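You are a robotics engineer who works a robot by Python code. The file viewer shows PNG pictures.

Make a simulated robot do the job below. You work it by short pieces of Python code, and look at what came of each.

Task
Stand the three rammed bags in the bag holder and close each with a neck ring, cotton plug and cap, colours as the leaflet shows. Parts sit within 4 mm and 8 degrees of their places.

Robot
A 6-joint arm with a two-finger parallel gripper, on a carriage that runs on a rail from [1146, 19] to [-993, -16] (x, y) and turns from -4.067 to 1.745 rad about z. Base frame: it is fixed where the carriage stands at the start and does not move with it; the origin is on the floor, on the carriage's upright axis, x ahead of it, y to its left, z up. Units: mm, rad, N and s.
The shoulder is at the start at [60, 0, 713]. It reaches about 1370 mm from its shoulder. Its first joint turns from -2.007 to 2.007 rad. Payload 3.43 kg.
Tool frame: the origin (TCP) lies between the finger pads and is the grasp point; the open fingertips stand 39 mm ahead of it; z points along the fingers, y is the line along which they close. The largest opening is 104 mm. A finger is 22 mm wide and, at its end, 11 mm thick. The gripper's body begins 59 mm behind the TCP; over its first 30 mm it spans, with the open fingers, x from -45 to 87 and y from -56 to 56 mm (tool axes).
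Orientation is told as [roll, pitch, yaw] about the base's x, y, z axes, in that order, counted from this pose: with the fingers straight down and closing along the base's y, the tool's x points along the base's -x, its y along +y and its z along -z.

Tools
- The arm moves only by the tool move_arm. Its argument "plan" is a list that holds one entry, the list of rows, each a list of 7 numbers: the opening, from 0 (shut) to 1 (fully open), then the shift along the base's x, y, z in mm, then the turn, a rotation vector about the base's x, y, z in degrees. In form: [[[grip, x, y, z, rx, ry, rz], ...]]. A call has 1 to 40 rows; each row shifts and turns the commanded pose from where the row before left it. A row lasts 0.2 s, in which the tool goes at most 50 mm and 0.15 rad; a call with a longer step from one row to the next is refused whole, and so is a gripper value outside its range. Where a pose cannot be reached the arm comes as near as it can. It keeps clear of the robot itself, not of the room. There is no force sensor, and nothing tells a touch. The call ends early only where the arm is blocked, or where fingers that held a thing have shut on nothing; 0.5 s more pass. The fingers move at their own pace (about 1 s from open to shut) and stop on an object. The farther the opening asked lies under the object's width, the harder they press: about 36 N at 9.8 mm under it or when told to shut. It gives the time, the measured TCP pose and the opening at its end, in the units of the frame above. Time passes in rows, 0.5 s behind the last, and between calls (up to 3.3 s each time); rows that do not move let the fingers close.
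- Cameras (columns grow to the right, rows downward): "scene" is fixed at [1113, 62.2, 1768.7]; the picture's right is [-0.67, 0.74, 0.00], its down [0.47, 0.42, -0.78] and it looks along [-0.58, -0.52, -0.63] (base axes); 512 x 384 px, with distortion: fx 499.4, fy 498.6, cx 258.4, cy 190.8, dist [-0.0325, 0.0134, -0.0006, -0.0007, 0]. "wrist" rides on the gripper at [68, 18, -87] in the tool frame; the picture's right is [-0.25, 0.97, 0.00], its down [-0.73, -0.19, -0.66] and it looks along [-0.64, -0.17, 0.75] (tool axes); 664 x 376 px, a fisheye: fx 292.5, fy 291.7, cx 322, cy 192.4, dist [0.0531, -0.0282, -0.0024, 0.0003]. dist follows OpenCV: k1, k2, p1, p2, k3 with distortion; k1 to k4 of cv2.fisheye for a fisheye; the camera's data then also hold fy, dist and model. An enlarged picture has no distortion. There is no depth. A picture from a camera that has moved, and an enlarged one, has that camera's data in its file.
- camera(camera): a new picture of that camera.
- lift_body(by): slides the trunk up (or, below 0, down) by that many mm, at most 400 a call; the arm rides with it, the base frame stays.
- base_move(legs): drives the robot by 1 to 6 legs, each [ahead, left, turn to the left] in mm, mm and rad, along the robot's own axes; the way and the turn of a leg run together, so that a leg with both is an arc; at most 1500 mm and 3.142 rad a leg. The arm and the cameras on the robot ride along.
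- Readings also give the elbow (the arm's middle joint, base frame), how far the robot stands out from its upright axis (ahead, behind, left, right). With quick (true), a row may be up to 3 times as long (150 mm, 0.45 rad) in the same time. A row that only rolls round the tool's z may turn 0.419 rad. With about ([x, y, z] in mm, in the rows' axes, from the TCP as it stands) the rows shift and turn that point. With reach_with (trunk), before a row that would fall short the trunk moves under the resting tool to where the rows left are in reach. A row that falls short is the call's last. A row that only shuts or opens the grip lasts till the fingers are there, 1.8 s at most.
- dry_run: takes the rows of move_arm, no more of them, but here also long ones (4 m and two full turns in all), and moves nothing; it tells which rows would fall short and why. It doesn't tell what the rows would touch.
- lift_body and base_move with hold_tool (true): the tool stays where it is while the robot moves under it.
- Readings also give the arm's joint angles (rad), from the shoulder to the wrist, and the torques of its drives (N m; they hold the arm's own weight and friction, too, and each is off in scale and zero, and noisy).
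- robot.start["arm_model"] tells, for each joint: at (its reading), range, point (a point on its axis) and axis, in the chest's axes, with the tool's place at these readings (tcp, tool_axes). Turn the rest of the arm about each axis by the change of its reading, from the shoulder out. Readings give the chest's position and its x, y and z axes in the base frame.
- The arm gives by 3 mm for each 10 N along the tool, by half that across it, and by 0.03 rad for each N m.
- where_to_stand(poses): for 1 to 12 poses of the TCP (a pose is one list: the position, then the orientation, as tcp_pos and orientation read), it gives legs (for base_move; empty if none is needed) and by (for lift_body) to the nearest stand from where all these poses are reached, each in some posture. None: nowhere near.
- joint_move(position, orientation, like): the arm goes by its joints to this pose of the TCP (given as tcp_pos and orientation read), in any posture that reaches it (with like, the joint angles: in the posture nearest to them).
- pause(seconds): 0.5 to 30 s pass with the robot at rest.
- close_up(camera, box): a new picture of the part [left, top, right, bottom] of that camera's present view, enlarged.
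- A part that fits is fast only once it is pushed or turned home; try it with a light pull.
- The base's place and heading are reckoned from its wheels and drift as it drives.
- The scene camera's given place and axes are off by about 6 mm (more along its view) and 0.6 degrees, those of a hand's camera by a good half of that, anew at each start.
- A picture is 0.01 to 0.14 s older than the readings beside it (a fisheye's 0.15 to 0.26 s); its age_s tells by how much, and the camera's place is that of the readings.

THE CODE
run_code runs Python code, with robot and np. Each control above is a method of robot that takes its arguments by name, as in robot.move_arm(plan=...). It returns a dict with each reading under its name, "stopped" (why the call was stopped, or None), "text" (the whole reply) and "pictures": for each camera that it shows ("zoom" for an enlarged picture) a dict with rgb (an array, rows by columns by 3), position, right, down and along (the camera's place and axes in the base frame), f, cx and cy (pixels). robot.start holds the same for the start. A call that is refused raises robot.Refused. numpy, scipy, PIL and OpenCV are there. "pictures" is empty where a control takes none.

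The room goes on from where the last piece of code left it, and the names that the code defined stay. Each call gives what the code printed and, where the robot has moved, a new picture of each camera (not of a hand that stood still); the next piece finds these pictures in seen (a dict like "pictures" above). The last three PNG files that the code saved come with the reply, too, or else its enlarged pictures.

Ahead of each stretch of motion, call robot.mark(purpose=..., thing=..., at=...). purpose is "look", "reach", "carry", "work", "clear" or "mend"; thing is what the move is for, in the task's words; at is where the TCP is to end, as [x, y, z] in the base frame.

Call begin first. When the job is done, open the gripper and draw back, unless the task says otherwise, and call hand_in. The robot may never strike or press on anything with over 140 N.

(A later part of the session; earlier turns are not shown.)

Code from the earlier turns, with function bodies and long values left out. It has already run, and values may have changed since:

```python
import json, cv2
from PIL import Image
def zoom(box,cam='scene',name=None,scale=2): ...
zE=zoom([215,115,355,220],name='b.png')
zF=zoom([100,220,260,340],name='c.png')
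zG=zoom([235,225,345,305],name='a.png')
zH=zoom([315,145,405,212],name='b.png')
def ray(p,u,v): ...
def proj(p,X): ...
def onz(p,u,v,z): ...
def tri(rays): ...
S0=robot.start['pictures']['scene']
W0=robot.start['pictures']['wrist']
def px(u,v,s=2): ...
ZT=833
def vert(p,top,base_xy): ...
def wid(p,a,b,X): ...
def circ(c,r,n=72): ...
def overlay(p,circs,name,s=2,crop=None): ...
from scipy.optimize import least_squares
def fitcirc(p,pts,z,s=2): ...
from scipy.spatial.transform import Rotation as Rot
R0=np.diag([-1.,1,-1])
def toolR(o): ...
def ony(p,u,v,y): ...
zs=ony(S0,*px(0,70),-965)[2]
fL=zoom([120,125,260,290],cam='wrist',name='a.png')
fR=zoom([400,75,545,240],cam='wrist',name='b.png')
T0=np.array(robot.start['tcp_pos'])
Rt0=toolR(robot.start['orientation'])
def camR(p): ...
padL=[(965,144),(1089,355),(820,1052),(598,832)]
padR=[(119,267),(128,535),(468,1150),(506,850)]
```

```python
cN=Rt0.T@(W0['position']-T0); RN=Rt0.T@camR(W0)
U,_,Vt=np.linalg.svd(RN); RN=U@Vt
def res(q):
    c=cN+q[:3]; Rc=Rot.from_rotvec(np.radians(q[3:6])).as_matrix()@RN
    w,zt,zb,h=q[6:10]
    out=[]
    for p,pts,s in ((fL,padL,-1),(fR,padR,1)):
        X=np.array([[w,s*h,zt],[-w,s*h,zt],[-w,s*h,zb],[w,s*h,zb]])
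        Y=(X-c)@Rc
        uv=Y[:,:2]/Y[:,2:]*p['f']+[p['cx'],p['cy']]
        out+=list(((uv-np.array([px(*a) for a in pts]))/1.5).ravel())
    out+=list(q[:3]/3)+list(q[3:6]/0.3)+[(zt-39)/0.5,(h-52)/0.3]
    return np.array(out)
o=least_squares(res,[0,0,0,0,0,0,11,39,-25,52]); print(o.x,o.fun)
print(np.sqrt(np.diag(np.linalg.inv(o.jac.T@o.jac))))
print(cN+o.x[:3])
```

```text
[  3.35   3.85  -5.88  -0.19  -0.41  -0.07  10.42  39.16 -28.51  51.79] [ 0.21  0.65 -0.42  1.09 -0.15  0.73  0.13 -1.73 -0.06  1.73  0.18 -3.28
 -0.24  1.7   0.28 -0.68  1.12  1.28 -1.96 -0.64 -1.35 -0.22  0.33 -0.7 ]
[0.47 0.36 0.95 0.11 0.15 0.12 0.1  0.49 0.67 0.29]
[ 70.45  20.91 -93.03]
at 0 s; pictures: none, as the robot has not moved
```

```python
calW=o.x[:6].copy()
def szoom(X,name=None,w=85,scale=2):
    u,v=proj(S0,X)[0]; h=w*3/4
    return zoom([round(u-w/2),round(v-h/2),round(u+w/2),round(v+h/2)],name=name,scale=scale)
sRed=szoom([319,-637,905],'a.png')
X=onz(S0,289,188,839);print(X)
sT2=szoom([X[0],X[1],905],'b.png')
X=onz(zE,*px(545,62),972);print(X)
sT3=szoom([X[0],X[1],920],'c.png')
print(sRed['f'])
```

```text
[ 191.59 -645.6   839.  ]
[  78.73 -742.29  972.  ]
2989.7
at 0 s; pictures: a.png, b.png, c.png
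```

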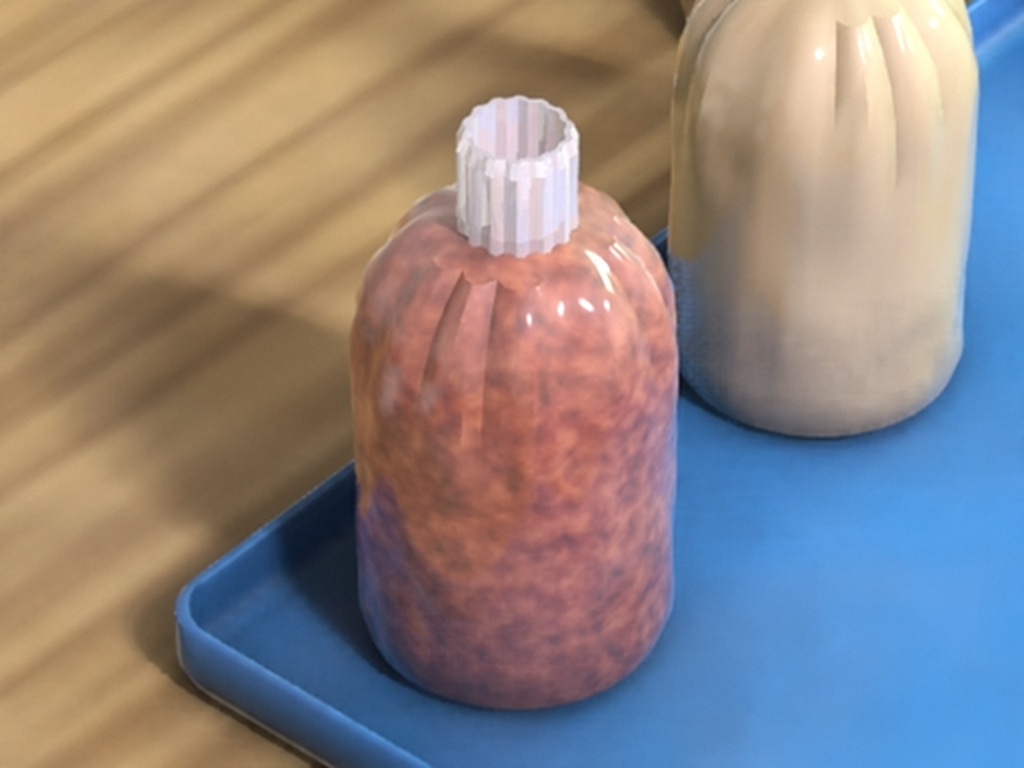

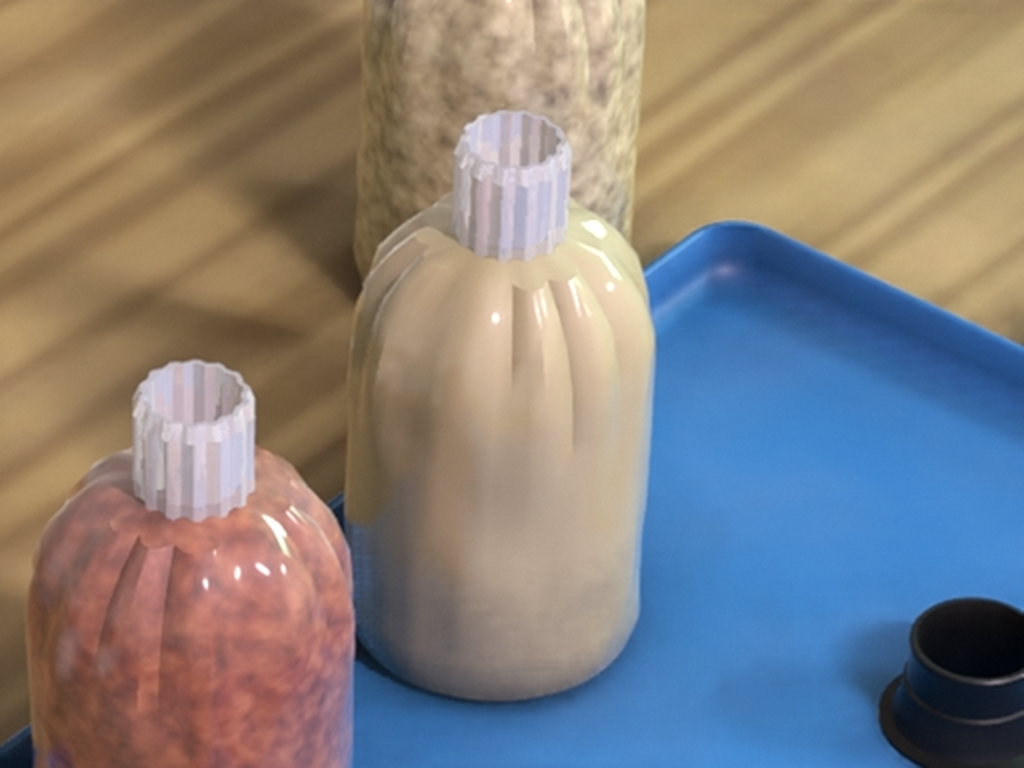

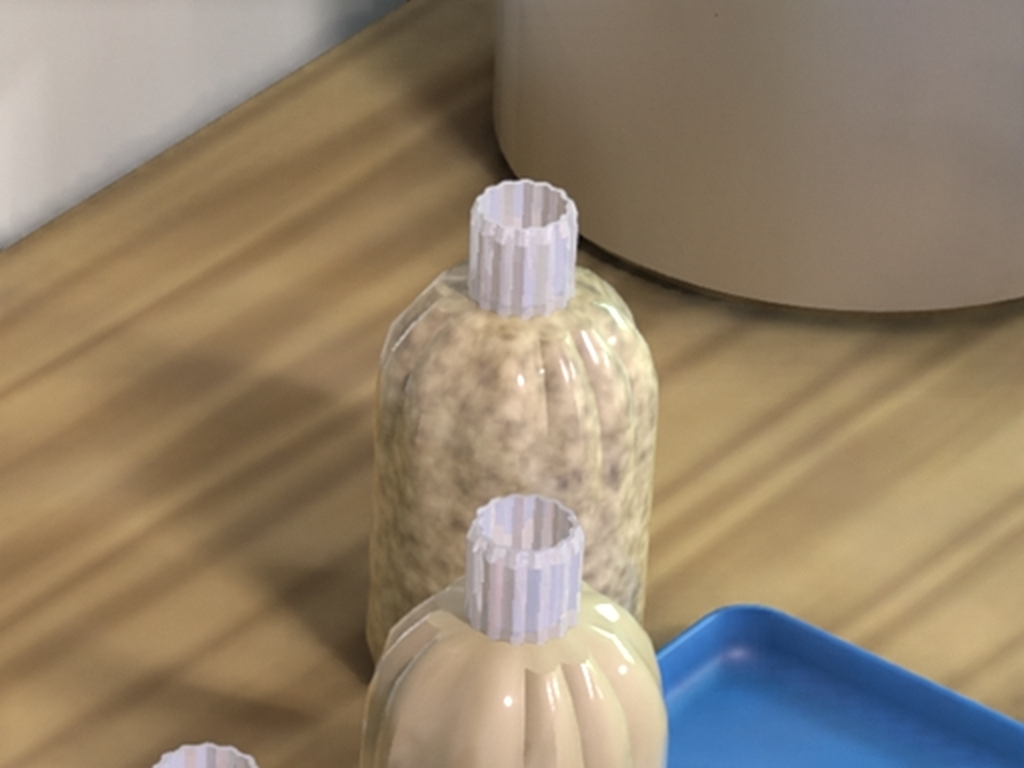

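```python
sC=[szoom([x,-618,868],n) for x,n in ((754.5,'a.png'),(641,'b.png'),(528,'c.png'))]
```

```text
at 0 s; pictures: a.png, b.png, c.png
```

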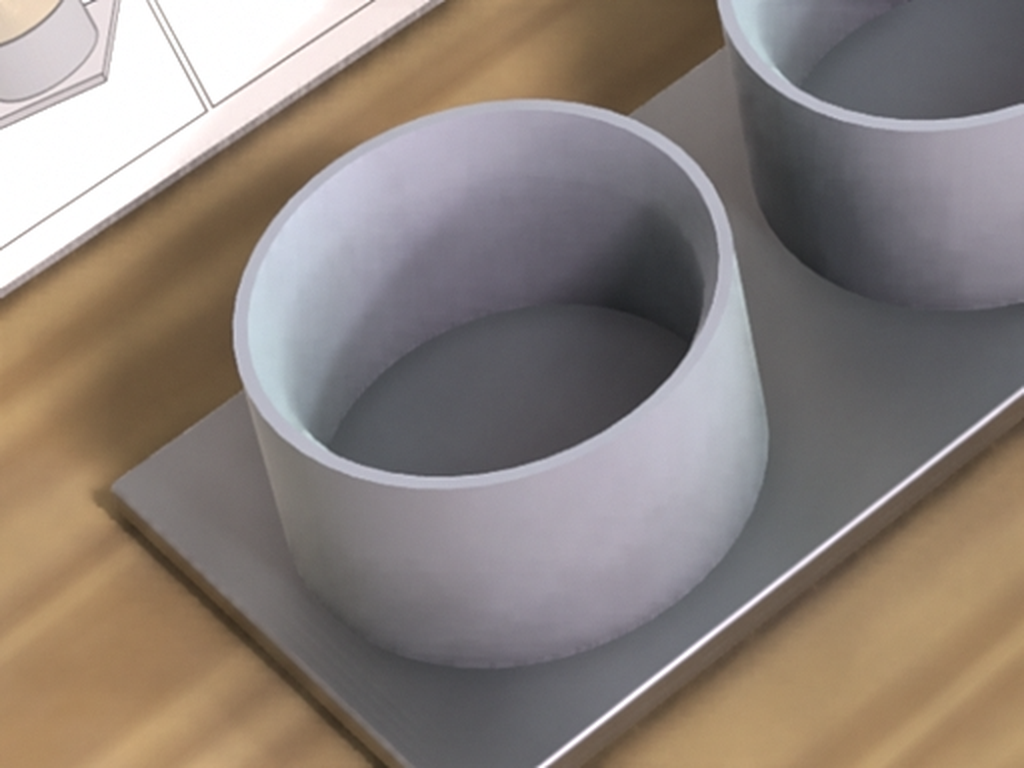

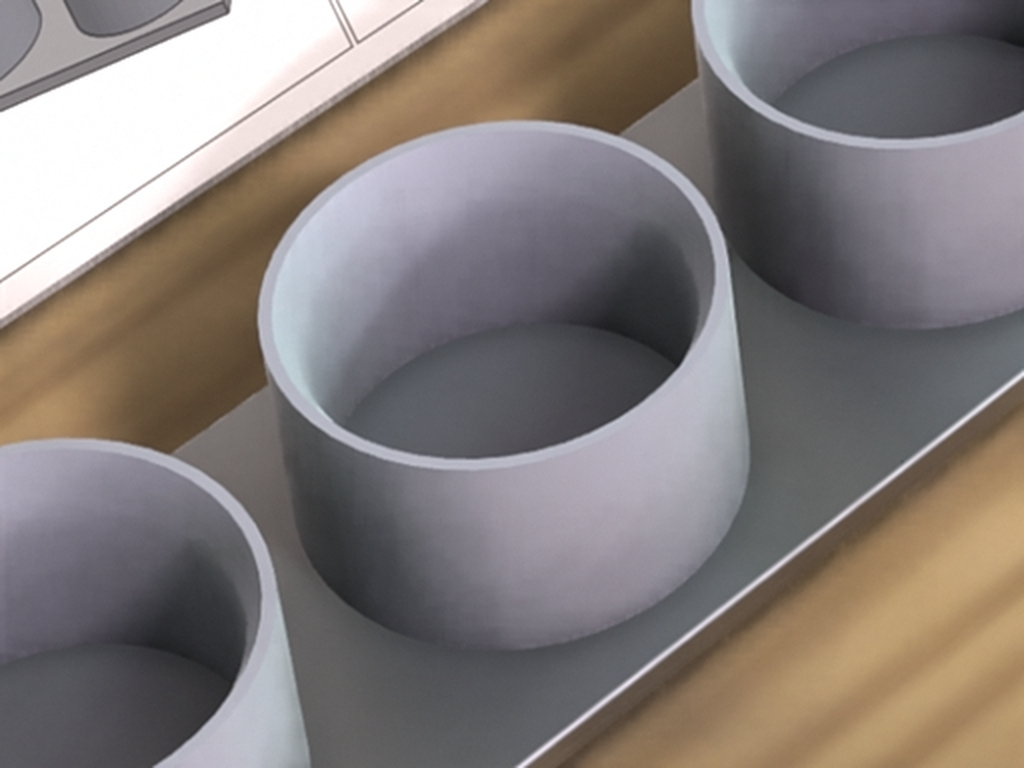

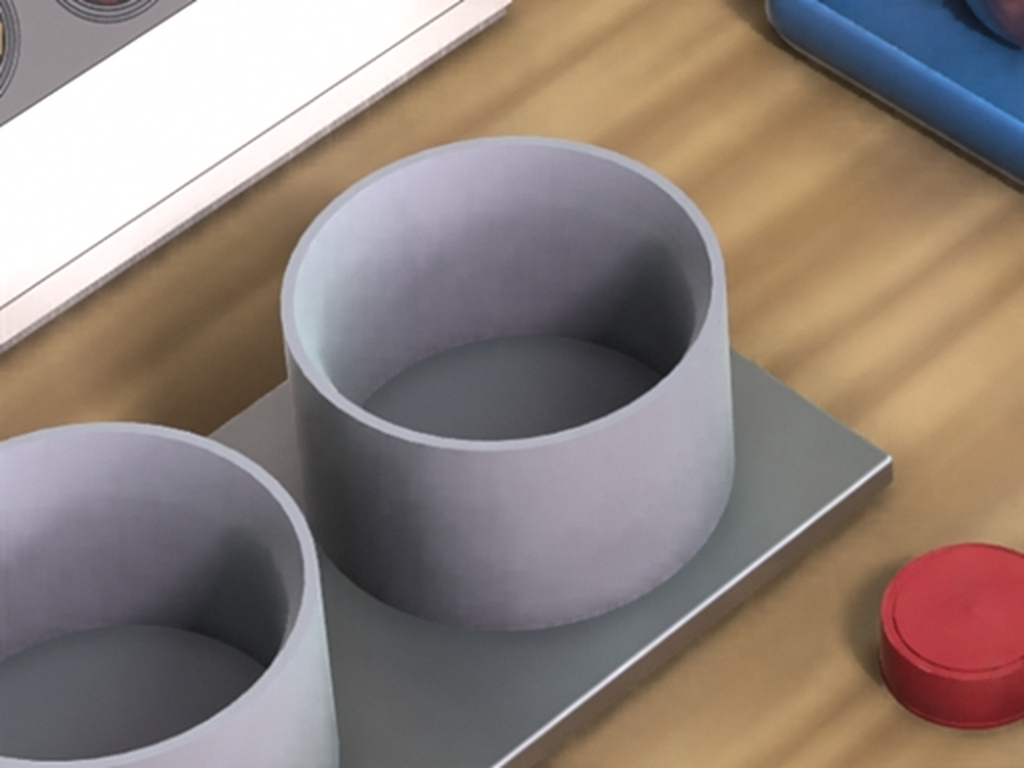

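```python
rough={'R1':onz(zG,*px(593,120),861),'R2':onz(zG,*px(902,259),858),'R3':onz(zH,*px(152,531),861),
 'P1':onz(S0,*px(430,361),851),'P2':onz(zH,*px(264,214),851),'P3':onz(zH,*px(633,327),851),
 'CR':onz(zG,*px(157,376),848),'CB1':onz(zG,*px(289,568),848),'CB2':onz(zH,*px(869,437),848)}
for k,v in rough.items(): print(k,v)
sP={k:szoom(v) for k,v in rough.items()}
cmd={'p':T0.copy(),'yaw':0.0,'g':1.0}
last=robot.start
def path_rows(wps,yaw=None,g=None,vmax=45,acc=14,blend=40,gspan=(0.1,0.8),yspan=(0.05,0.85),vend=None):
    P=[cmd['p'].copy()]+[np.array(w,float) for w in wps]
    pts=[P[0]]
    for i in range(1,len(P)-1):
        a,b,c=P[i-1],P[i],P[i+1]
        la,lc=np.linalg.norm(b-a),np.linalg.norm(c-b)
        bl=blend[i-1] if hasattr(blend,'__len__') else blend
        ra=min(bl,la*(0.5 if i>1 else 0.9)); rc=min(bl,lc*(0.5 if i<len(P)-2 else 0.9))
        s=b+(a-b)/la*ra; e=b+(c-b)/lc*rc
        for t in np.linspace(0,1,15): pts.append((1-t)**2*s+2*t*(1-t)*b+t*t*e)
    pts.append(P[-1]); pts=np.array(pts)
    S=np.r_[0,np.cumsum(np.linalg.norm(np.diff(pts,axis=0),axis=1))]; L=S[-1]
    dy=0 if yaw is None else yaw-cmd['yaw']
    n=1
    while True:
        k=np.arange(n)+.5
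        v=np.minimum(vmax,np.minimum(acc*k+acc*.2,acc*(n-k)+acc*.2))
        t=np.arange(n+1)/n
        u=np.clip((t-yspan[0])/(yspan[1]-yspan[0]),0,1); Y=dy*(0.5*u+0.5*(3*u*u-2*u**3))
        if v.sum()>=L and np.abs(np.diff(Y)).max()<8.3: break
        n+=1
    s=np.r_[0,np.cumsum(v)]*L/v.sum()
    Q=np.stack([np.interp(s,S,pts[:,j]) for j in range(3)],1)
    rows=[]
    for i in range(n):
        gi=cmd['g'] if (g is None or t[i+1]<gspan[0]) else g
        rows.append([float(gi),*map(float,Q[i+1]-Q[i]),0.,0.,float(Y[i+1]-Y[i])])
    return rows
def run(rows,show=True):
    global last
    r=robot.move_arm(plan=[rows]); last=r
    A=np.array(rows); cmd['p']=cmd['p']+A[:,1:4].sum(0); cmd['yaw']+=A[:,6].sum(); cmd['g']=A[-1,0]
    if show: print(len(rows),'rows; cmd',cmd['p'],round(cmd['yaw'],1),'| tcp',r['tcp_pos'],r['orientation'],'w',r['gripper_width'],'stop',r['stopped'],'tq',r['joint torques'])
    return r
def go(wps,**k): return run(path_rows(wps,**k))
seq=[[319,-637,1050],[319,-637,940],[755,-618,1020],[755,-618,945],[79,-742,937],[-20,-496,876],[-30,-420,875],[336,-388,885],[330,-810,876]]
p=T0.copy(); rows=[]
for s in seq: rows.append([1,*map(float,np.array(s)-p),0,0,0]); p=np.array(s)
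print(robot.dry_run(plan=[rows])['text'])
im=np.vstack([np.hstack([sP[k]['rgb'][128:256,192:320] for k in ks]) for ks in (('R1','R2','R3'),('P1','P2','P3'),('CR','CB1','CB2'))])
Image.fromarray(im).resize((1152,1152),Image.LANCZOS).save('a.png')
```

```text
R1 [ 352.79 -481.84  861.  ]
R2 [ 336.34 -387.99  858.  ]
R3 [ 149.6  -534.51  861.  ]
P1 [ 323.55 -825.12  851.  ]
P2 [   5.12 -599.75  851.  ]
P3 [ -18.63 -496.11  851.  ]
CR [ 496.18 -515.44  848.  ]
CB1 [ 522.12 -445.72  848.  ]
CB2 [ -22.65 -425.84  848.  ]
would fall short: row 1, 2, 3, 4, 5, 6, 7, 8, 9 (row 1: the arm would meet the robot's body; short by 717.0 mm and 0.0 rad; the last pose is in reach with the trunk moved by 250.0 mm; with reach_with the robot looks for a place from which the rows are in reach)
at 0 s; pictures: scene, wrist, a.png
```

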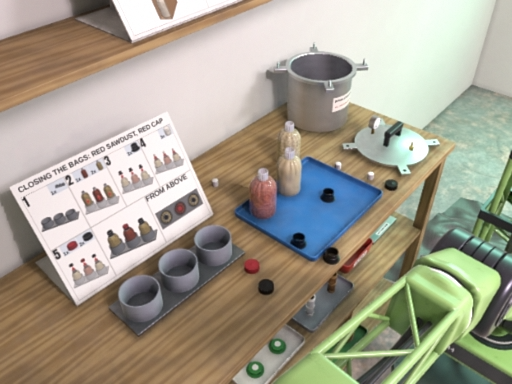

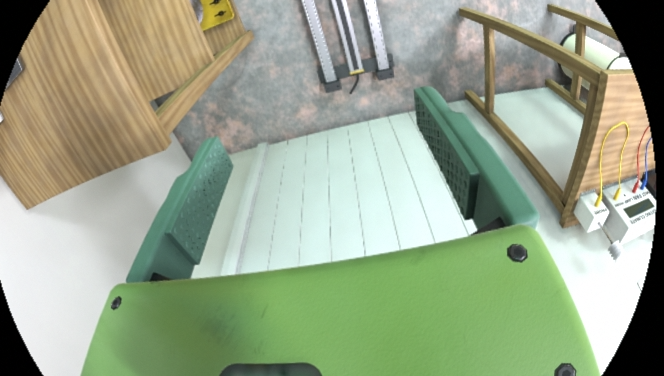

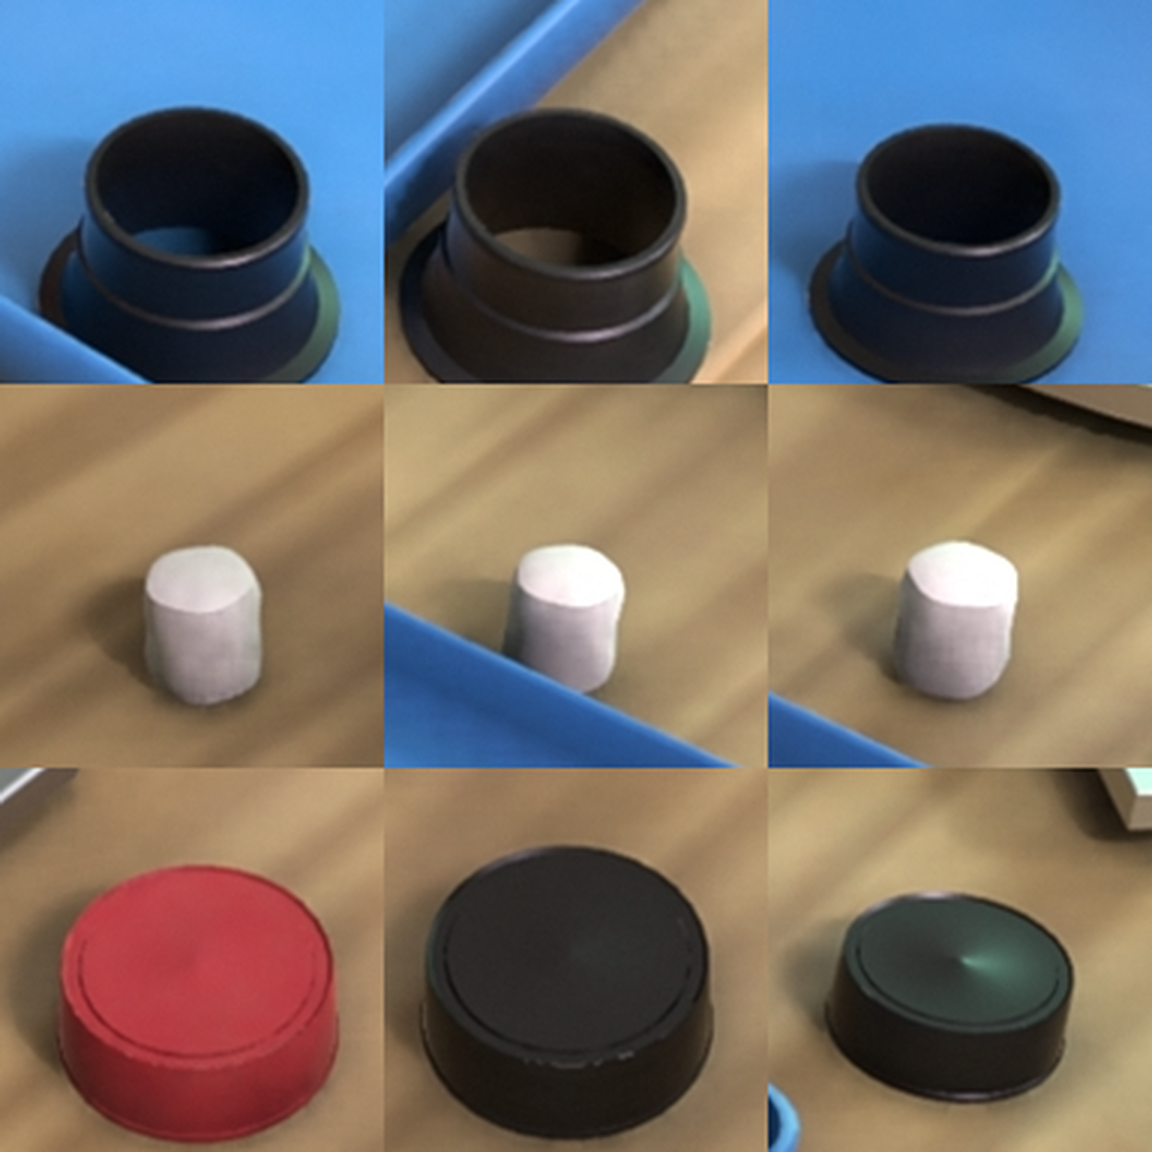

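```python
def dry(seq,yaw=0):
    p=cmd['p'].copy(); rows=[]; y=cmd['yaw']
    for s in seq:
        yy=s[3] if len(s)>3 else yaw
        rows.append([cmd['g'],*map(float,np.array(s[:3])-p),0,0,float(yy-y)]); p=np.array(s[:3]); y=yy
    return robot.dry_run(plan=[rows])['text']
for s in seq:
    print(s,robot.where_to_stand(poses=[[*s,0,0,0]])['text'].replace('\n',' '))
print(robot.where_to_stand(poses=[[*s,0,0,0] for s in seq])['text'])
print(robot.where_to_stand(poses=[[*s,0,0,-1.57] for s in seq])['text'])
for s in ([900,-400,1131],[755,-618,1131],[755,-618,1020],[700,-47,1131],[800,-47,1131],[988,-47,900],[700,-47,900]):
    print(s,dry([s]))
```

```text
[319, -637, 1050] legs: [[0.0, 0.0, 0.262]] by: 0.0
[319, -637, 940] legs: [[0.0, 0.0, 0.262]] by: 0.0
[755, -618, 1020] legs: [[70.1, 1.1, 0.0], [0.0, 0.0, -0.524]] by: 200.0
[755, -618, 945] legs: [[59.0, 1.0, 0.0], [0.0, 0.0, -0.524]] by: 200.0
[79, -742, 937] legs: [] by: 0.0
[-20, -496, 876] legs: [] by: 0.0
[-30, -420, 875] legs: [] by: 0.0
[336, -388, 885] legs: [[70.1, 1.1, 0.0], [0.0, 0.0, 0.262]] by: 0.0
[330, -810, 876] legs: [[93.4, 1.5, 0.0]] by: 0.0
legs: None
by: None
legs: None
by: None
[900, -400, 1131] would fall short: row 1 (row 1: the arm would meet the robot's body; short by 222.0 mm and 0.0 rad; no clear posture reaches the last pose from here; with reach_with the robot looks for a place from which the rows are in reach)
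[755, -618, 1131] would fall short: row 1 (row 1: the arm would meet the robot's body; short by 473.0 mm and 0.0 rad; no clear posture reaches the last pose from here; with reach_with the robot looks for a place from which the rows are in reach)
[755, -618, 1020] would fall short: row 1 (row 1: the arm would meet the robot's body; short by 480.0 mm and 0.0 rad; no clear posture reaches the last pose from here; with reach_with the robot looks for a place from which the rows are in reach)
[700, -47, 1131] every row is in reach
[800, -47, 1131] every row is in reach
[988, -47, 900] every row is in reach
[700, -47, 900] every row is in reach
at 0 s; pictures: scene, wrist
```

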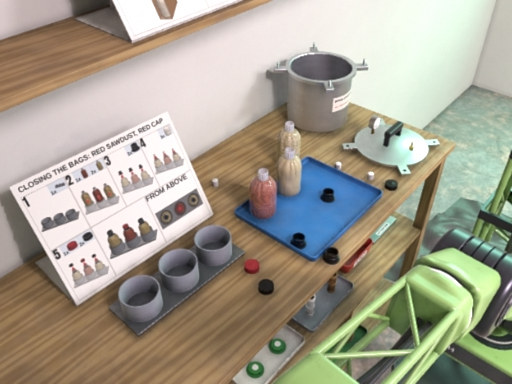

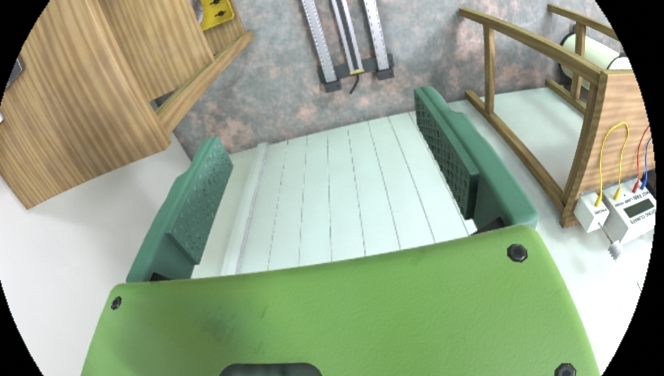

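```python
zoom([312,140,512,384],name='a.png')
for r_,z_ in ((500,880),(700,880),(700,1050),(900,1050)):
    print('r',r_,'z',z_)
    for az in range(-110,111,10):
        a=np.radians(az); s=[60+r_*np.cos(a),r_*np.sin(a),z_]
        t=robot.where_to_stand(poses=[[*map(float,s),0,0,float(a)]])
        print('  ',az,t['text'].replace('\n',' '))
```

```text
r 500 z 880
   -110 legs: [[-68.8, -1.1, 0.0]] by: 0.0
   -100 legs: [] by: 0.0
   -90 legs: [] by: 0.0
   -80 legs: [] by: 0.0
   -70 legs: [[70.1, 1.1, 0.0]] by: 0.0
   -60 legs: [[156.1, 2.6, 0.0]] by: 0.0
   -50 legs: [[0.0, 0.0, 0.524]] by: 0.0
   -40 legs: [[0.0, 0.0, -0.524]] by: 0.0
   -30 legs: [[-68.8, -1.1, 0.0], [0.0, 0.0, -0.262]] by: 0.0
   -20 legs: [] by: 200.0
   -10 legs: [] by: 0.0
   0 legs: [] by: 0.0
   10 legs: [] by: 0.0
   20 legs: [] by: 200.0
   30 legs: [[-68.8, -1.1, 0.0], [0.0, 0.0, 0.262]] by: 0.0
   40 legs: [[0.0, 0.0, 0.524]] by: 0.0
   50 legs: [[-68.8, -1.1, 0.0], [0.0, 0.0, 0.524]] by: 0.0
   60 legs: [[0.0, 0.0, -0.262]] by: 200.0
   70 legs: [] by: 300.0
   80 legs: [] by: -300.0
   90 legs: [] by: 300.0
   100 legs: [] by: 300.0
   110 legs: [[-68.8, -1.1, 0.0]] by: 300.0
r 700 z 880
   -110 legs: [[-90.9, -1.5, 0.0]] by: 0.0
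   -100 legs: [] by: 0.0
   -90 legs: [] by: 0.0
   -80 legs: [] by: 0.0
   -70 legs: [[93.4, 1.5, 0.0]] by: 0.0
   -60 legs: [[59.0, 1.0, 0.0], [0.0, 0.0, 0.262]] by: 0.0
   -50 legs: [[0.0, 0.0, 0.524]] by: 0.0
   -40 legs: [[0.0, 0.0, -0.524]] by: 0.0
   -30 legs: [[-68.8, -1.1, 0.0], [0.0, 0.0, -0.262]] by: 0.0
   -20 legs: [] by: 200.0
   -10 legs: [] by: 0.0
   0 legs: [] by: 0.0
   10 legs: [] by: 0.0
   20 legs: [] by: 200.0
   30 legs: [[-68.8, -1.1, 0.0], [0.0, 0.0, 0.262]] by: 0.0
   40 legs: [[0.0, 0.0, 0.524]] by: 0.0
   50 legs: [[0.0, 0.0, -0.524]] by: 100.0
   60 legs: [[0.0, 0.0, -0.262]] by: 200.0
   70 legs: [] by: 300.0
   80 legs: [[-16.0, -0.3, 0.0]] by: 100.0
   90 legs: [] by: 200.0
   100 legs: [] by: 200.0
   110 legs: [[0.0, 0.0, 0.262]] by: 200.0
r 700 z 1050
   -110 legs: [[-90.9, -1.5, 0.0]] by: 0.0
   -100 legs: [] by: 0.0
   -90 legs: [] by: 0.0
   -80 legs: [] by: 0.0
   -70 legs: [[93.4, 1.5, 0.0]] by: 0.0
   -60 legs: [[59.0, 1.0, 0.0], [0.0, 0.0, 0.262]] by: 0.0
   -50 legs: [[0.0, 0.0, 0.524]] by: 0.0
   -40 legs: [[0.0, 0.0, -0.524]] by: 0.0
   -30 legs: [[0.0, 0.0, -0.262]] by: 200.0
   -20 legs: [] by: 200.0
   -10 legs: [] by: 0.0
   0 legs: [] by: 0.0
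   10 legs: [] by: 0.0
   20 legs: [] by: 200.0
   30 legs: [[0.0, 0.0, 0.262]] by: 200.0
   40 legs: [[0.0, 0.0, 0.524]] by: 0.0
   50 legs: [[0.0, 0.0, 0.524]] by: 200.0
   60 legs: [[0.0, 0.0, -0.262]] by: 300.0
   70 legs: [] by: 300.0
   80 legs: [] by: 300.0
   90 legs: [] by: 300.0
   100 legs: [] by: 300.0
   110 legs: [[0.0, 0.0, 0.262]] by: 400.0
r 900 z 1050
   -110 legs: [[0.0, 0.0, -0.262]] by: 300.0
   -100 legs: [] by: 400.0
   -90 legs: [] by: 400.0
   -80 legs: [] by: 400.0
   -70 legs: [] by: 400.0
   -60 legs: [[134.0, 2.2, 0.0]] by: 300.0
   -50 legs: [[59.0, 1.0, 0.0], [0.0, 0.0, 0.262]] by: 300.0
   -40 legs: [[0.0, 0.0, -0.524]] by: 300.0
   -30 legs: [[59.0, 1.0, 0.0], [0.0, 0.0, -0.262]] by: 200.0
   -20 legs: [] by: 400.0
   -10 legs: [[93.4, 1.5, 0.0]] by: 100.0
   0 legs: [[93.4, 1.5, 0.0]] by: 100.0
   10 legs: [[93.4, 1.5, 0.0]] by: 100.0
   20 legs: [] by: 400.0
   30 legs: [[59.0, 1.0, 0.0], [0.0, 0.0, 0.262]] by: 200.0
   40 legs: [[0.0, 0.0, 0.524]] by: 300.0
   50 legs: [[59.0, 1.0, 0.0], [0.0, 0.0, -0.262]] by: 300.0
   60 legs: [[134.0, 2.2, 0.0]] by: 300.0
   70 legs: [] by: 400.0
   80 legs: [] by: 400.0
   90 legs: [] by: 400.0
   100 legs: [] by: 400.0
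   110 legs: [[0.0, 0.0, 0.262]] by: 300.0
at 0 s; pictures: scene, wrist, a.png
```

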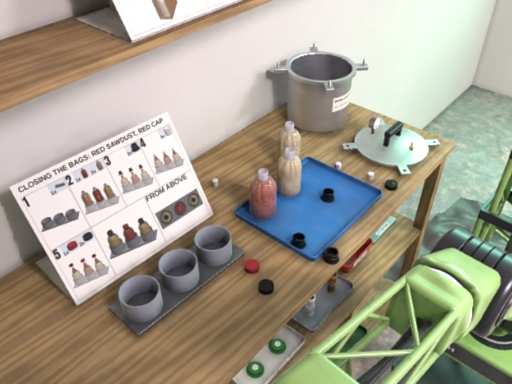

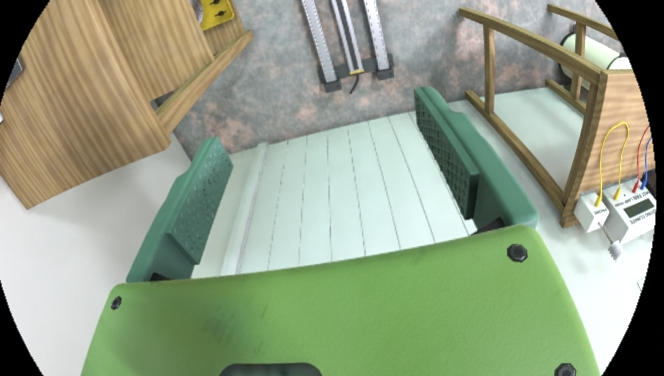

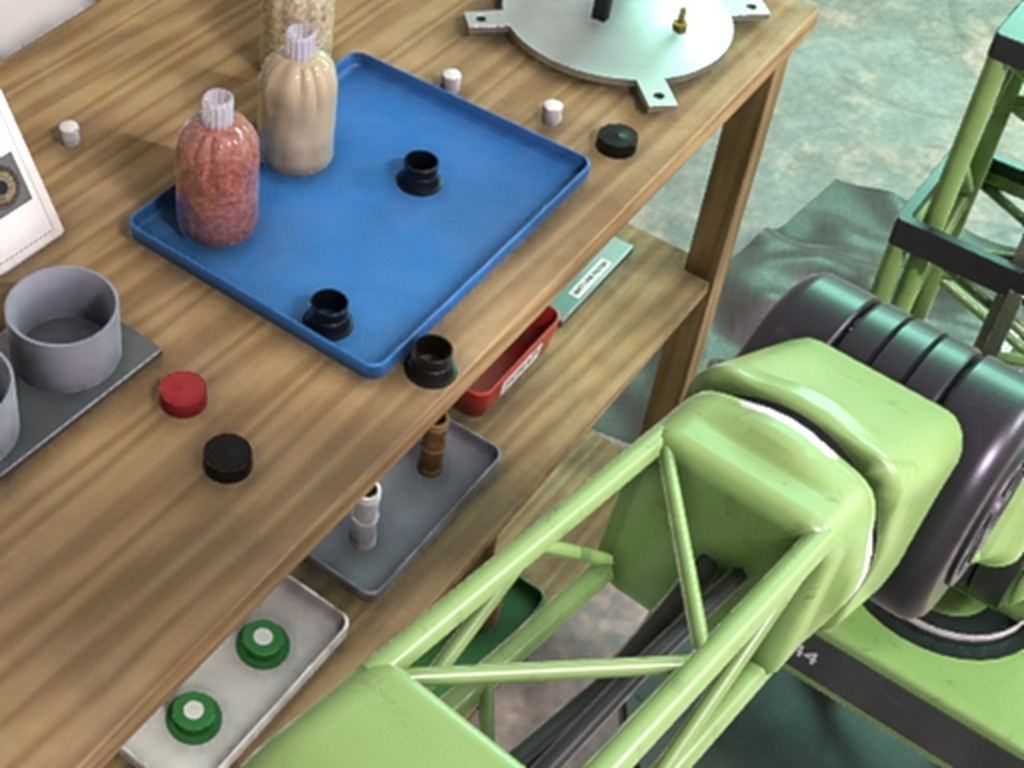

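```python
import re
for z_ in (1200,1050,900,750,600,450,300,220):
    out=[]
    for r_ in (450,550,700,850,1000):
        sq=[[60+r_,0,z_]]+[[60+r_*np.cos(np.radians(a)),-r_*np.sin(np.radians(a)),z_] for a in range(2,79,2)]
        t=dry(sq)
        m=re.search(r'\(row (\d+): ([^;]*)',t)
        out.append(f"r{r_}: "+('all' if not m else f"{(int(m.group(1))-2)*2} {m.group(2)[-14:]}"))
    print(z_,out)
```

```text
1200 ["r450: 12 e robot's body", "r550: 12 e robot's body", "r700: 10 e robot's body", "r850: 10 e robot's body", 'r1000: -2  the shoulder)']
1050 ["r450: 12 e robot's body", "r550: 12 e robot's body", "r700: 10 e robot's body", "r850: 10 e robot's body", "r1000: 10 e robot's body"]
900 ["r450: 12 e robot's body", "r550: 12 e robot's body", "r700: 10 e robot's body", "r850: 10 e robot's body", "r1000: 10 e robot's body"]
750 ["r450: 10 e robot's body", "r550: 12 e robot's body", "r700: 10 e robot's body", "r850: 10 e robot's body", "r1000: 10 e robot's body"]
600 ['r450: -2  the shoulder)', "r550: 10 e robot's body", "r700: 10 e robot's body", "r850: 10 e robot's body", "r1000: 10 e robot's body"]
450 ['r450: -2  the shoulder)', "r550: 10 e robot's body", "r700: 10 e robot's body", "r850: 10 e robot's body", "r1000: 10 e robot's body"]
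300 ["r450: 10 e robot's body", "r550: 10 e robot's body", "r700: 10 e robot's body", "r850: 10 e robot's body", "r1000: 10 e robot's body"]
220 ["r450: 12 e robot's body", "r550: 10 e robot's body", "r700: 10 e robot's body", "r850: 10 e robot's body", "r1000: 10 e robot's body"]
at 0 s; pictures: scene, wrist
```

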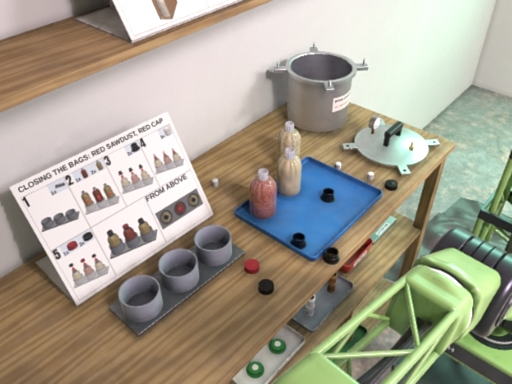

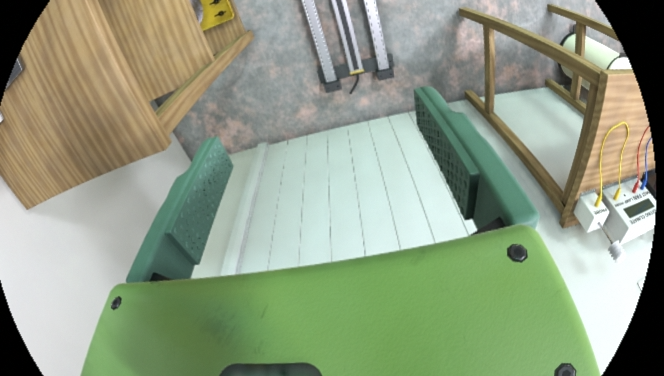

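```python
def wts(ps): return robot.where_to_stand(poses=[[float(x) for x in p] for p in ps])['text'].replace('\n',' ')
for z_ in (500,880,1200,1500):
    for half in (10,15,20,25,30,40,60):
        ps=[]
        for r_ in (550,800):
            for az in np.linspace(-half,half,6):
                a=np.radians(az); ps.append([60+r_*np.cos(a),r_*np.sin(a),z_,0,0,a])
        print(z_,half,wts(ps))
H=[[755,-618,1040,0,0,-1.57],[641,-618,1040,0,0,-1.57],[528,-618,1040,0,0,-1.57]]
print('holder',wts(H))
for k,v in rough.items(): print(k,wts(H+[[v[0],v[1],880,0,0,-1.57]]))
```

```text
500 10 legs: [] by: 0.0
500 15 legs: [] by: 200.0
500 20 legs: [] by: 200.0
500 25 legs: None by: None
500 30 legs: None by: None
500 40 legs: None by: None
500 60 legs: None by: None
880 10 legs: [] by: 0.0
880 15 legs: [] by: 200.0
880 20 legs: [] by: 200.0
880 25 legs: None by: None
880 30 legs: None by: None
880 40 legs: None by: None
880 60 legs: None by: None
1200 10 legs: [] by: 300.0
1200 15 legs: [] by: 300.0
1200 20 legs: [] by: 300.0
1200 25 legs: None by: None
1200 30 legs: None by: None
1200 40 legs: None by: None
1200 60 legs: None by: None
1500 10 legs: [] by: 600.0
1500 15 legs: [] by: 600.0
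1500 20 legs: [] by: 600.0
1500 25 legs: None by: None
1500 30 legs: None by: None
1500 40 legs: None by: None
1500 60 legs: None by: None
holder legs: [[0.0, 0.0, -0.524]] by: 400.0
R1 legs: [[93.4, 1.5, 0.0], [0.0, 0.0, 0.524]] by: 300.0
R2 legs: [[134.0, 2.2, 0.0], [0.0, 0.0, 0.524]] by: 200.0
R3 legs: None by: None
P1 legs: None by: None
P2 legs: None by: None
P3 legs: [[0.0, 0.0, -0.524]] by: 400.0
CR legs: [[0.0, 0.0, -0.524]] by: 400.0
CB1 legs: [[0.0, 0.0, -0.524]] by: 400.0
CB2 legs: None by: None
at 0 s; pictures: scene, wrist
```

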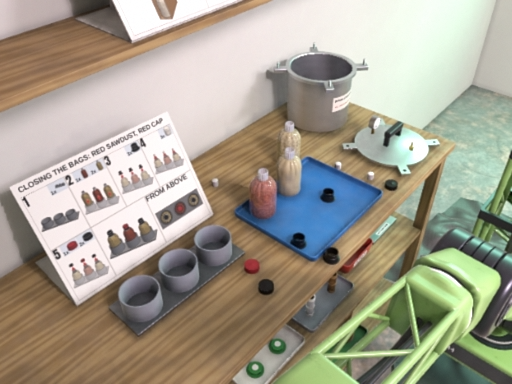

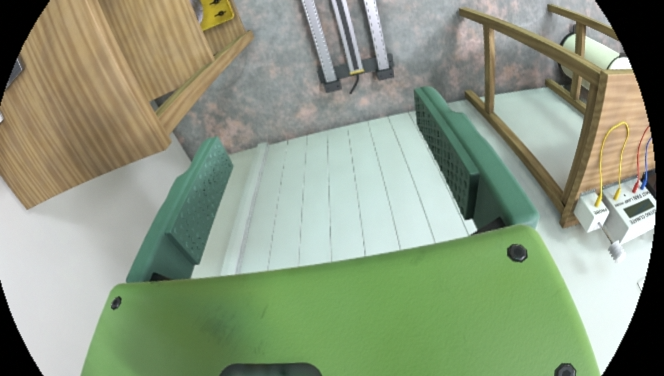

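```python
for half in (20.5,21,21.5,22,22.5,23,23.5,24,24.5):
    ps=[]
    for r_ in (520,900):
        for az in np.linspace(-half,half,6):
            a=np.radians(az); ps.append([60+r_*np.cos(a),r_*np.sin(a),880,0,0,a])
    print(half,wts(ps))
tg={'red':[319,-637,940],'t2':[192,-646,940],'t3':[79,-742,937],'H1':[755,-618,1060],'H2':[641,-618,1060],'H3':[528,-618,1060]}
tg.update({k:[v[0],v[1],878] for k,v in rough.items()})
for cx,hd in ((-170,-54),(-190,-53),(-200,-52),(-220,-50.5)):
    h=np.radians(hd); sh=np.array([cx+60*np.cos(h),cx*35/2139+60*np.sin(h),913])
    print(cx,hd,{k:(round(np.degrees(np.arctan2(v[1]-sh[1],v[0]-sh[0])).item()-hd,1),round(np.linalg.norm(np.array(v)+[0,0,214.5]-sh))) for k,v in tg.items()})
```

```text
20.5 legs: [] by: 300.0
21 legs: [] by: 300.0
21.5 legs: [[-16.0, -0.3, 0.0]] by: 300.0
22 legs: None by: None
22.5 legs: None by: None
23 legs: None by: None
23.5 legs: None by: None
24 legs: None by: None
24.5 legs: None by: None
-170 -54 {'red': (1.8, 779), 't2': (-7.2, 720), 't3': (-18.8, 761), 'H1': (21.5, 1115), 'H2': (17.9, 1026), 'H3': (13.5, 944), 'R1': (12.6, 675), 'R2': (18.4, 606), 'R3': (-5.5, 589), 'P1': (-5.4, 917), 'P2': (-21.7, 594), 'P3': (-21.4, 493), 'CR': (17.7, 804), 'CB1': (23.0, 787), 'CB2': (-19.3, 430)}
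-190 -53 {'red': (1.9, 791), 't2': (-6.8, 729), 't3': (-18.4, 767), 'H1': (21.0, 1131), 'H2': (17.5, 1041), 'H3': (13.3, 958), 'R1': (12.6, 689), 'R2': (18.5, 621), 'R3': (-4.9, 598), 'P1': (-5.3, 927), 'P2': (-20.8, 599), 'P3': (-20.1, 499), 'CR': (17.5, 819), 'CB1': (22.7, 803), 'CB2': (-17.7, 436)}
-200 -52 {'red': (1.4, 797), 't2': (-7.2, 734), 't3': (-18.7, 770), 'H1': (20.3, 1138), 'H2': (16.8, 1048), 'H3': (12.6, 964), 'R1': (12.1, 696), 'R2': (18.0, 629), 'R3': (-5.1, 603), 'P1': (-5.9, 932), 'P2': (-21.0, 602), 'P3': (-20.0, 502), 'CR': (16.8, 826), 'CB1': (22.0, 811), 'CB2': (-17.5, 439)}
-220 -50.5 {'red': (1.0, 809), 't2': (-7.4, 744), 't3': (-18.8, 777), 'H1': (19.3, 1154), 'H2': (15.9, 1063), 'H3': (11.8, 978), 'R1': (11.6, 710), 'R2': (17.4, 644), 'R3': (-5.1, 614), 'P1': (-6.4, 943), 'P2': (-20.7, 608), 'P3': (-19.4, 508), 'CR': (16.0, 842), 'CB1': (21.2, 827), 'CB2': (-16.6, 446)}
at 0 s; pictures: scene, wrist
```

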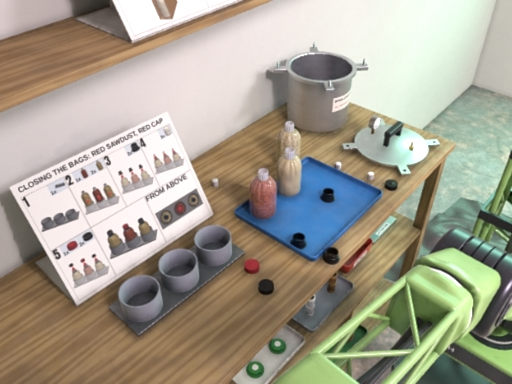

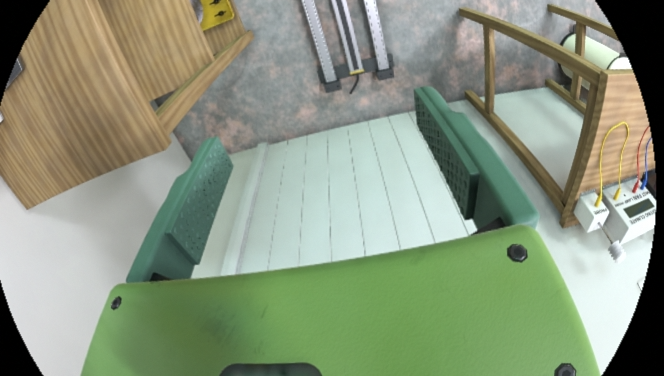

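```python
robot.mark(purpose='reach',thing='red rammed bag',at=[319,-637,1065])
r=robot.lift_body(by=260,hold_tool=True); print(r['text'])
cmd['p']=np.array(r['tcp_pos'])
if r['stopped'] is None:
    r=go([[822,12,1065]],yaw=51.2,yspan=(0,1)); print(r['text'])
```

```text
clock: 4.2
tcp_pos: [987.6, -46.9, 1129.9]
orientation: [0.001, -0.001, 0.001]
gripper_width: 103.9
joint angles: [0.051, 0.705, 0.0, 1.232, 0.0, 1.204, -0.051]
joint torques: [-2.4, -57.64, -0.88, -12.1, 0.15, 1.18, -0.97]
elbow: [542.8, -23.8, 1466.1]
trunk travel left (down, up): [-588.0, 402.0]
robot x, y, heading: [-1.2, -0.6, -0.001]
stands out: [1378.0, 1226.0, 458.0, 247.0]
chest position: [0.8, -0.8, 971.1]
chest axes: [[1.0, 0.0, -0.0001], [0.0, 1.0, 0.0], [0.0001, 0.0, 1.0]]
8 rows; cmd [ 822.   12. 1065.] 51.2 | tcp [821.2, 11.7, 1067.3] [0.003, -0.005, 0.895] w 103.9 stop None tq [-4.37, -44.94, -2.0, -9.07, 0.26, 1.07, -0.69]
clock: 6.2
tcp_pos: [821.2, 11.7, 1067.3]
orientation: [0.003, -0.005, 0.895]
gripper_width: 103.9
joint angles: [-0.014, 0.518, 0.0, 1.765, 0.005, 0.857, -0.883]
joint torques: [-4.37, -44.94, -2.0, -9.07, 0.26, 1.07, -0.69]
elbow: [443.4, 5.2, 1547.1]
joints allow a turn about the tool's z of: [3.84, -2.094]
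trunk travel left (down, up): [-588.0, 402.0]
robot x, y, heading: [-1.2, -0.6, -0.001]
stands out: [1378.0, 1226.0, 458.0, 247.0]
chest position: [0.7, -0.8, 971.1]
chest axes: [[1.0, 0.0, 0.0], [0.0, 1.0, 0.0], [0.0, 0.0, 1.0]]
at 6 s; pictures: scene, wrist
```

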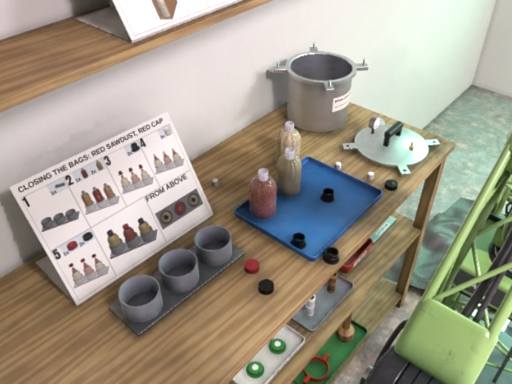

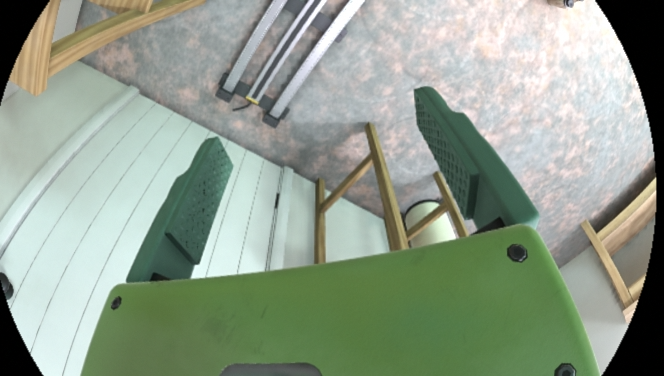

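```python
def firstbad(sq,yaw):
    t=dry(sq,yaw); m=re.search(r'\(row (\d+): ([^;]*)',t)
    return (None,t) if not m else (int(m.group(1))-1,m.group(2))
for sgn,r_,z_ in ((1,1090,1040),(1,820,878),(-1,590,878),(-1,480,878)):
    A=np.arange(17,26.9,.25)
    i,why=firstbad([[60.7+r_*np.cos(np.radians(a)),-.8+sgn*r_*np.sin(np.radians(a)),z_] for a in A],51.2)
    print(sgn,r_,None if i is None else A[i],why)
A=np.arange(520,380,-4); i,why=firstbad([[60.7+a,0,876] for a in A],51.2); print(A[i],why)
A=np.arange(1060,1160,4); i,why=firstbad([[60.7+a,0,1060] for a in A],51.2); print(A[i],why)
```

```text
1 1090 21.5 the arm would meet the robot's body
1 820 21.75 the arm would meet the robot's body
-1 590 21.75 the arm would meet the robot's body
-1 480 21.75 the arm would meet the robot's body
452 joint 3 at its end (1 is at the shoulder)
1116 the arm is stretched
at 6 s; pictures: scene, wrist
```

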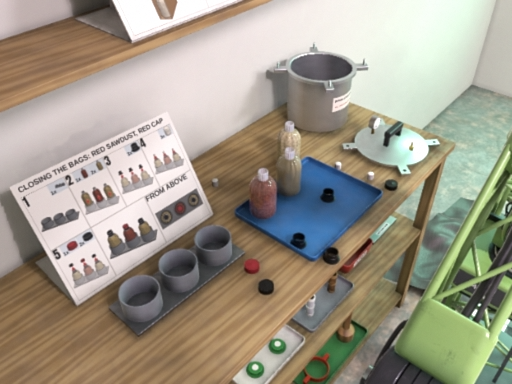

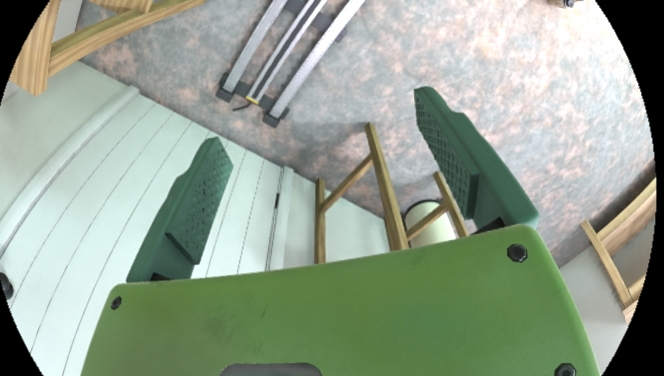

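```python
r=robot.base_move(legs=[[-202,-3.3,0],[0,0,float(np.radians(-52.1))]]); print(r['text']); last=r
```

```text
clock: 10.1
tcp_pos: [304.8, -648.4, 1066.6]
orientation: [0.003, 0.002, -0.025]
gripper_width: 103.9
joint angles: [-0.016, 0.52, 0.0, 1.763, 0.002, 0.859, -0.876]
joint torques: [-4.95, -46.23, -0.28, -10.8, 0.04, 1.16, -1.07]
elbow: [71.1, -347.8, 1546.9]
trunk travel left (down, up): [-586.0, 404.0]
robot x, y, heading: [-204.9, -3.2, -0.916]
stands out: [1051.0, 716.0, 1350.0, 898.0]
chest position: [-204.6, -3.8, 972.3]
chest axes: [[0.6094, -0.7929, 0.0], [0.7929, 0.6094, 0.0001], [-0.0001, -0.0001, 1.0]]
at 10 s; pictures: scene, wrist
```

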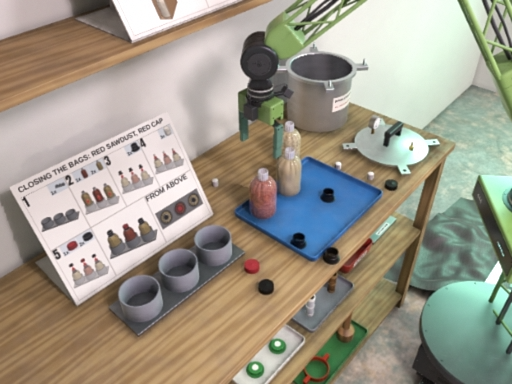

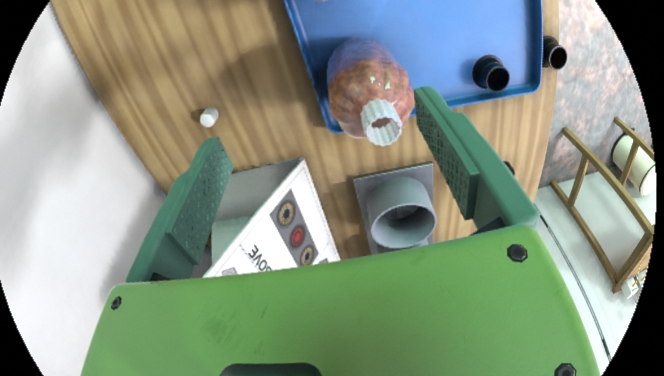

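```python
W1=seen['wrist']
T1=np.array(last['tcp_pos']); Rt1=toolR(last['orientation'])
print(Rt1.T@(W1['position']-T1), np.degrees(Rot.from_matrix(Rt1.T@camR(W1)@RN.T).as_rotvec()))
def wzoom(X,name=None,w=63,scale=2,W=None):
    W=W or Wnow
    u,v=proj(W,X)[0]
    l,t,r_,b=[round(x) for x in (u-w/2,v-w/2,u+w/2,v+w/2)]
    return zoom([l,t,r_,b],cam='wrist',name=name,scale=scale)
Wnow=W1
w1n=zoom([320,30,435,150],cam='wrist',name='a.png'); print(w1n['f'],w1n['position'],W1['position'])
w1h=zoom([340,150,450,260],cam='wrist',name='b.png'); print(w1h['f'])
s1f=szoom(T1+[0,0,10],'c.png')
```

```text
[ 66.77  19.2  -86.61] [ 0.2  -0.13 -0.01]
1330.6 [ 238.7 -627.8 1153.4] [ 238.7 -627.8 1153.4]
1622.5
at 10 s; pictures: a.png, b.png, c.png
```

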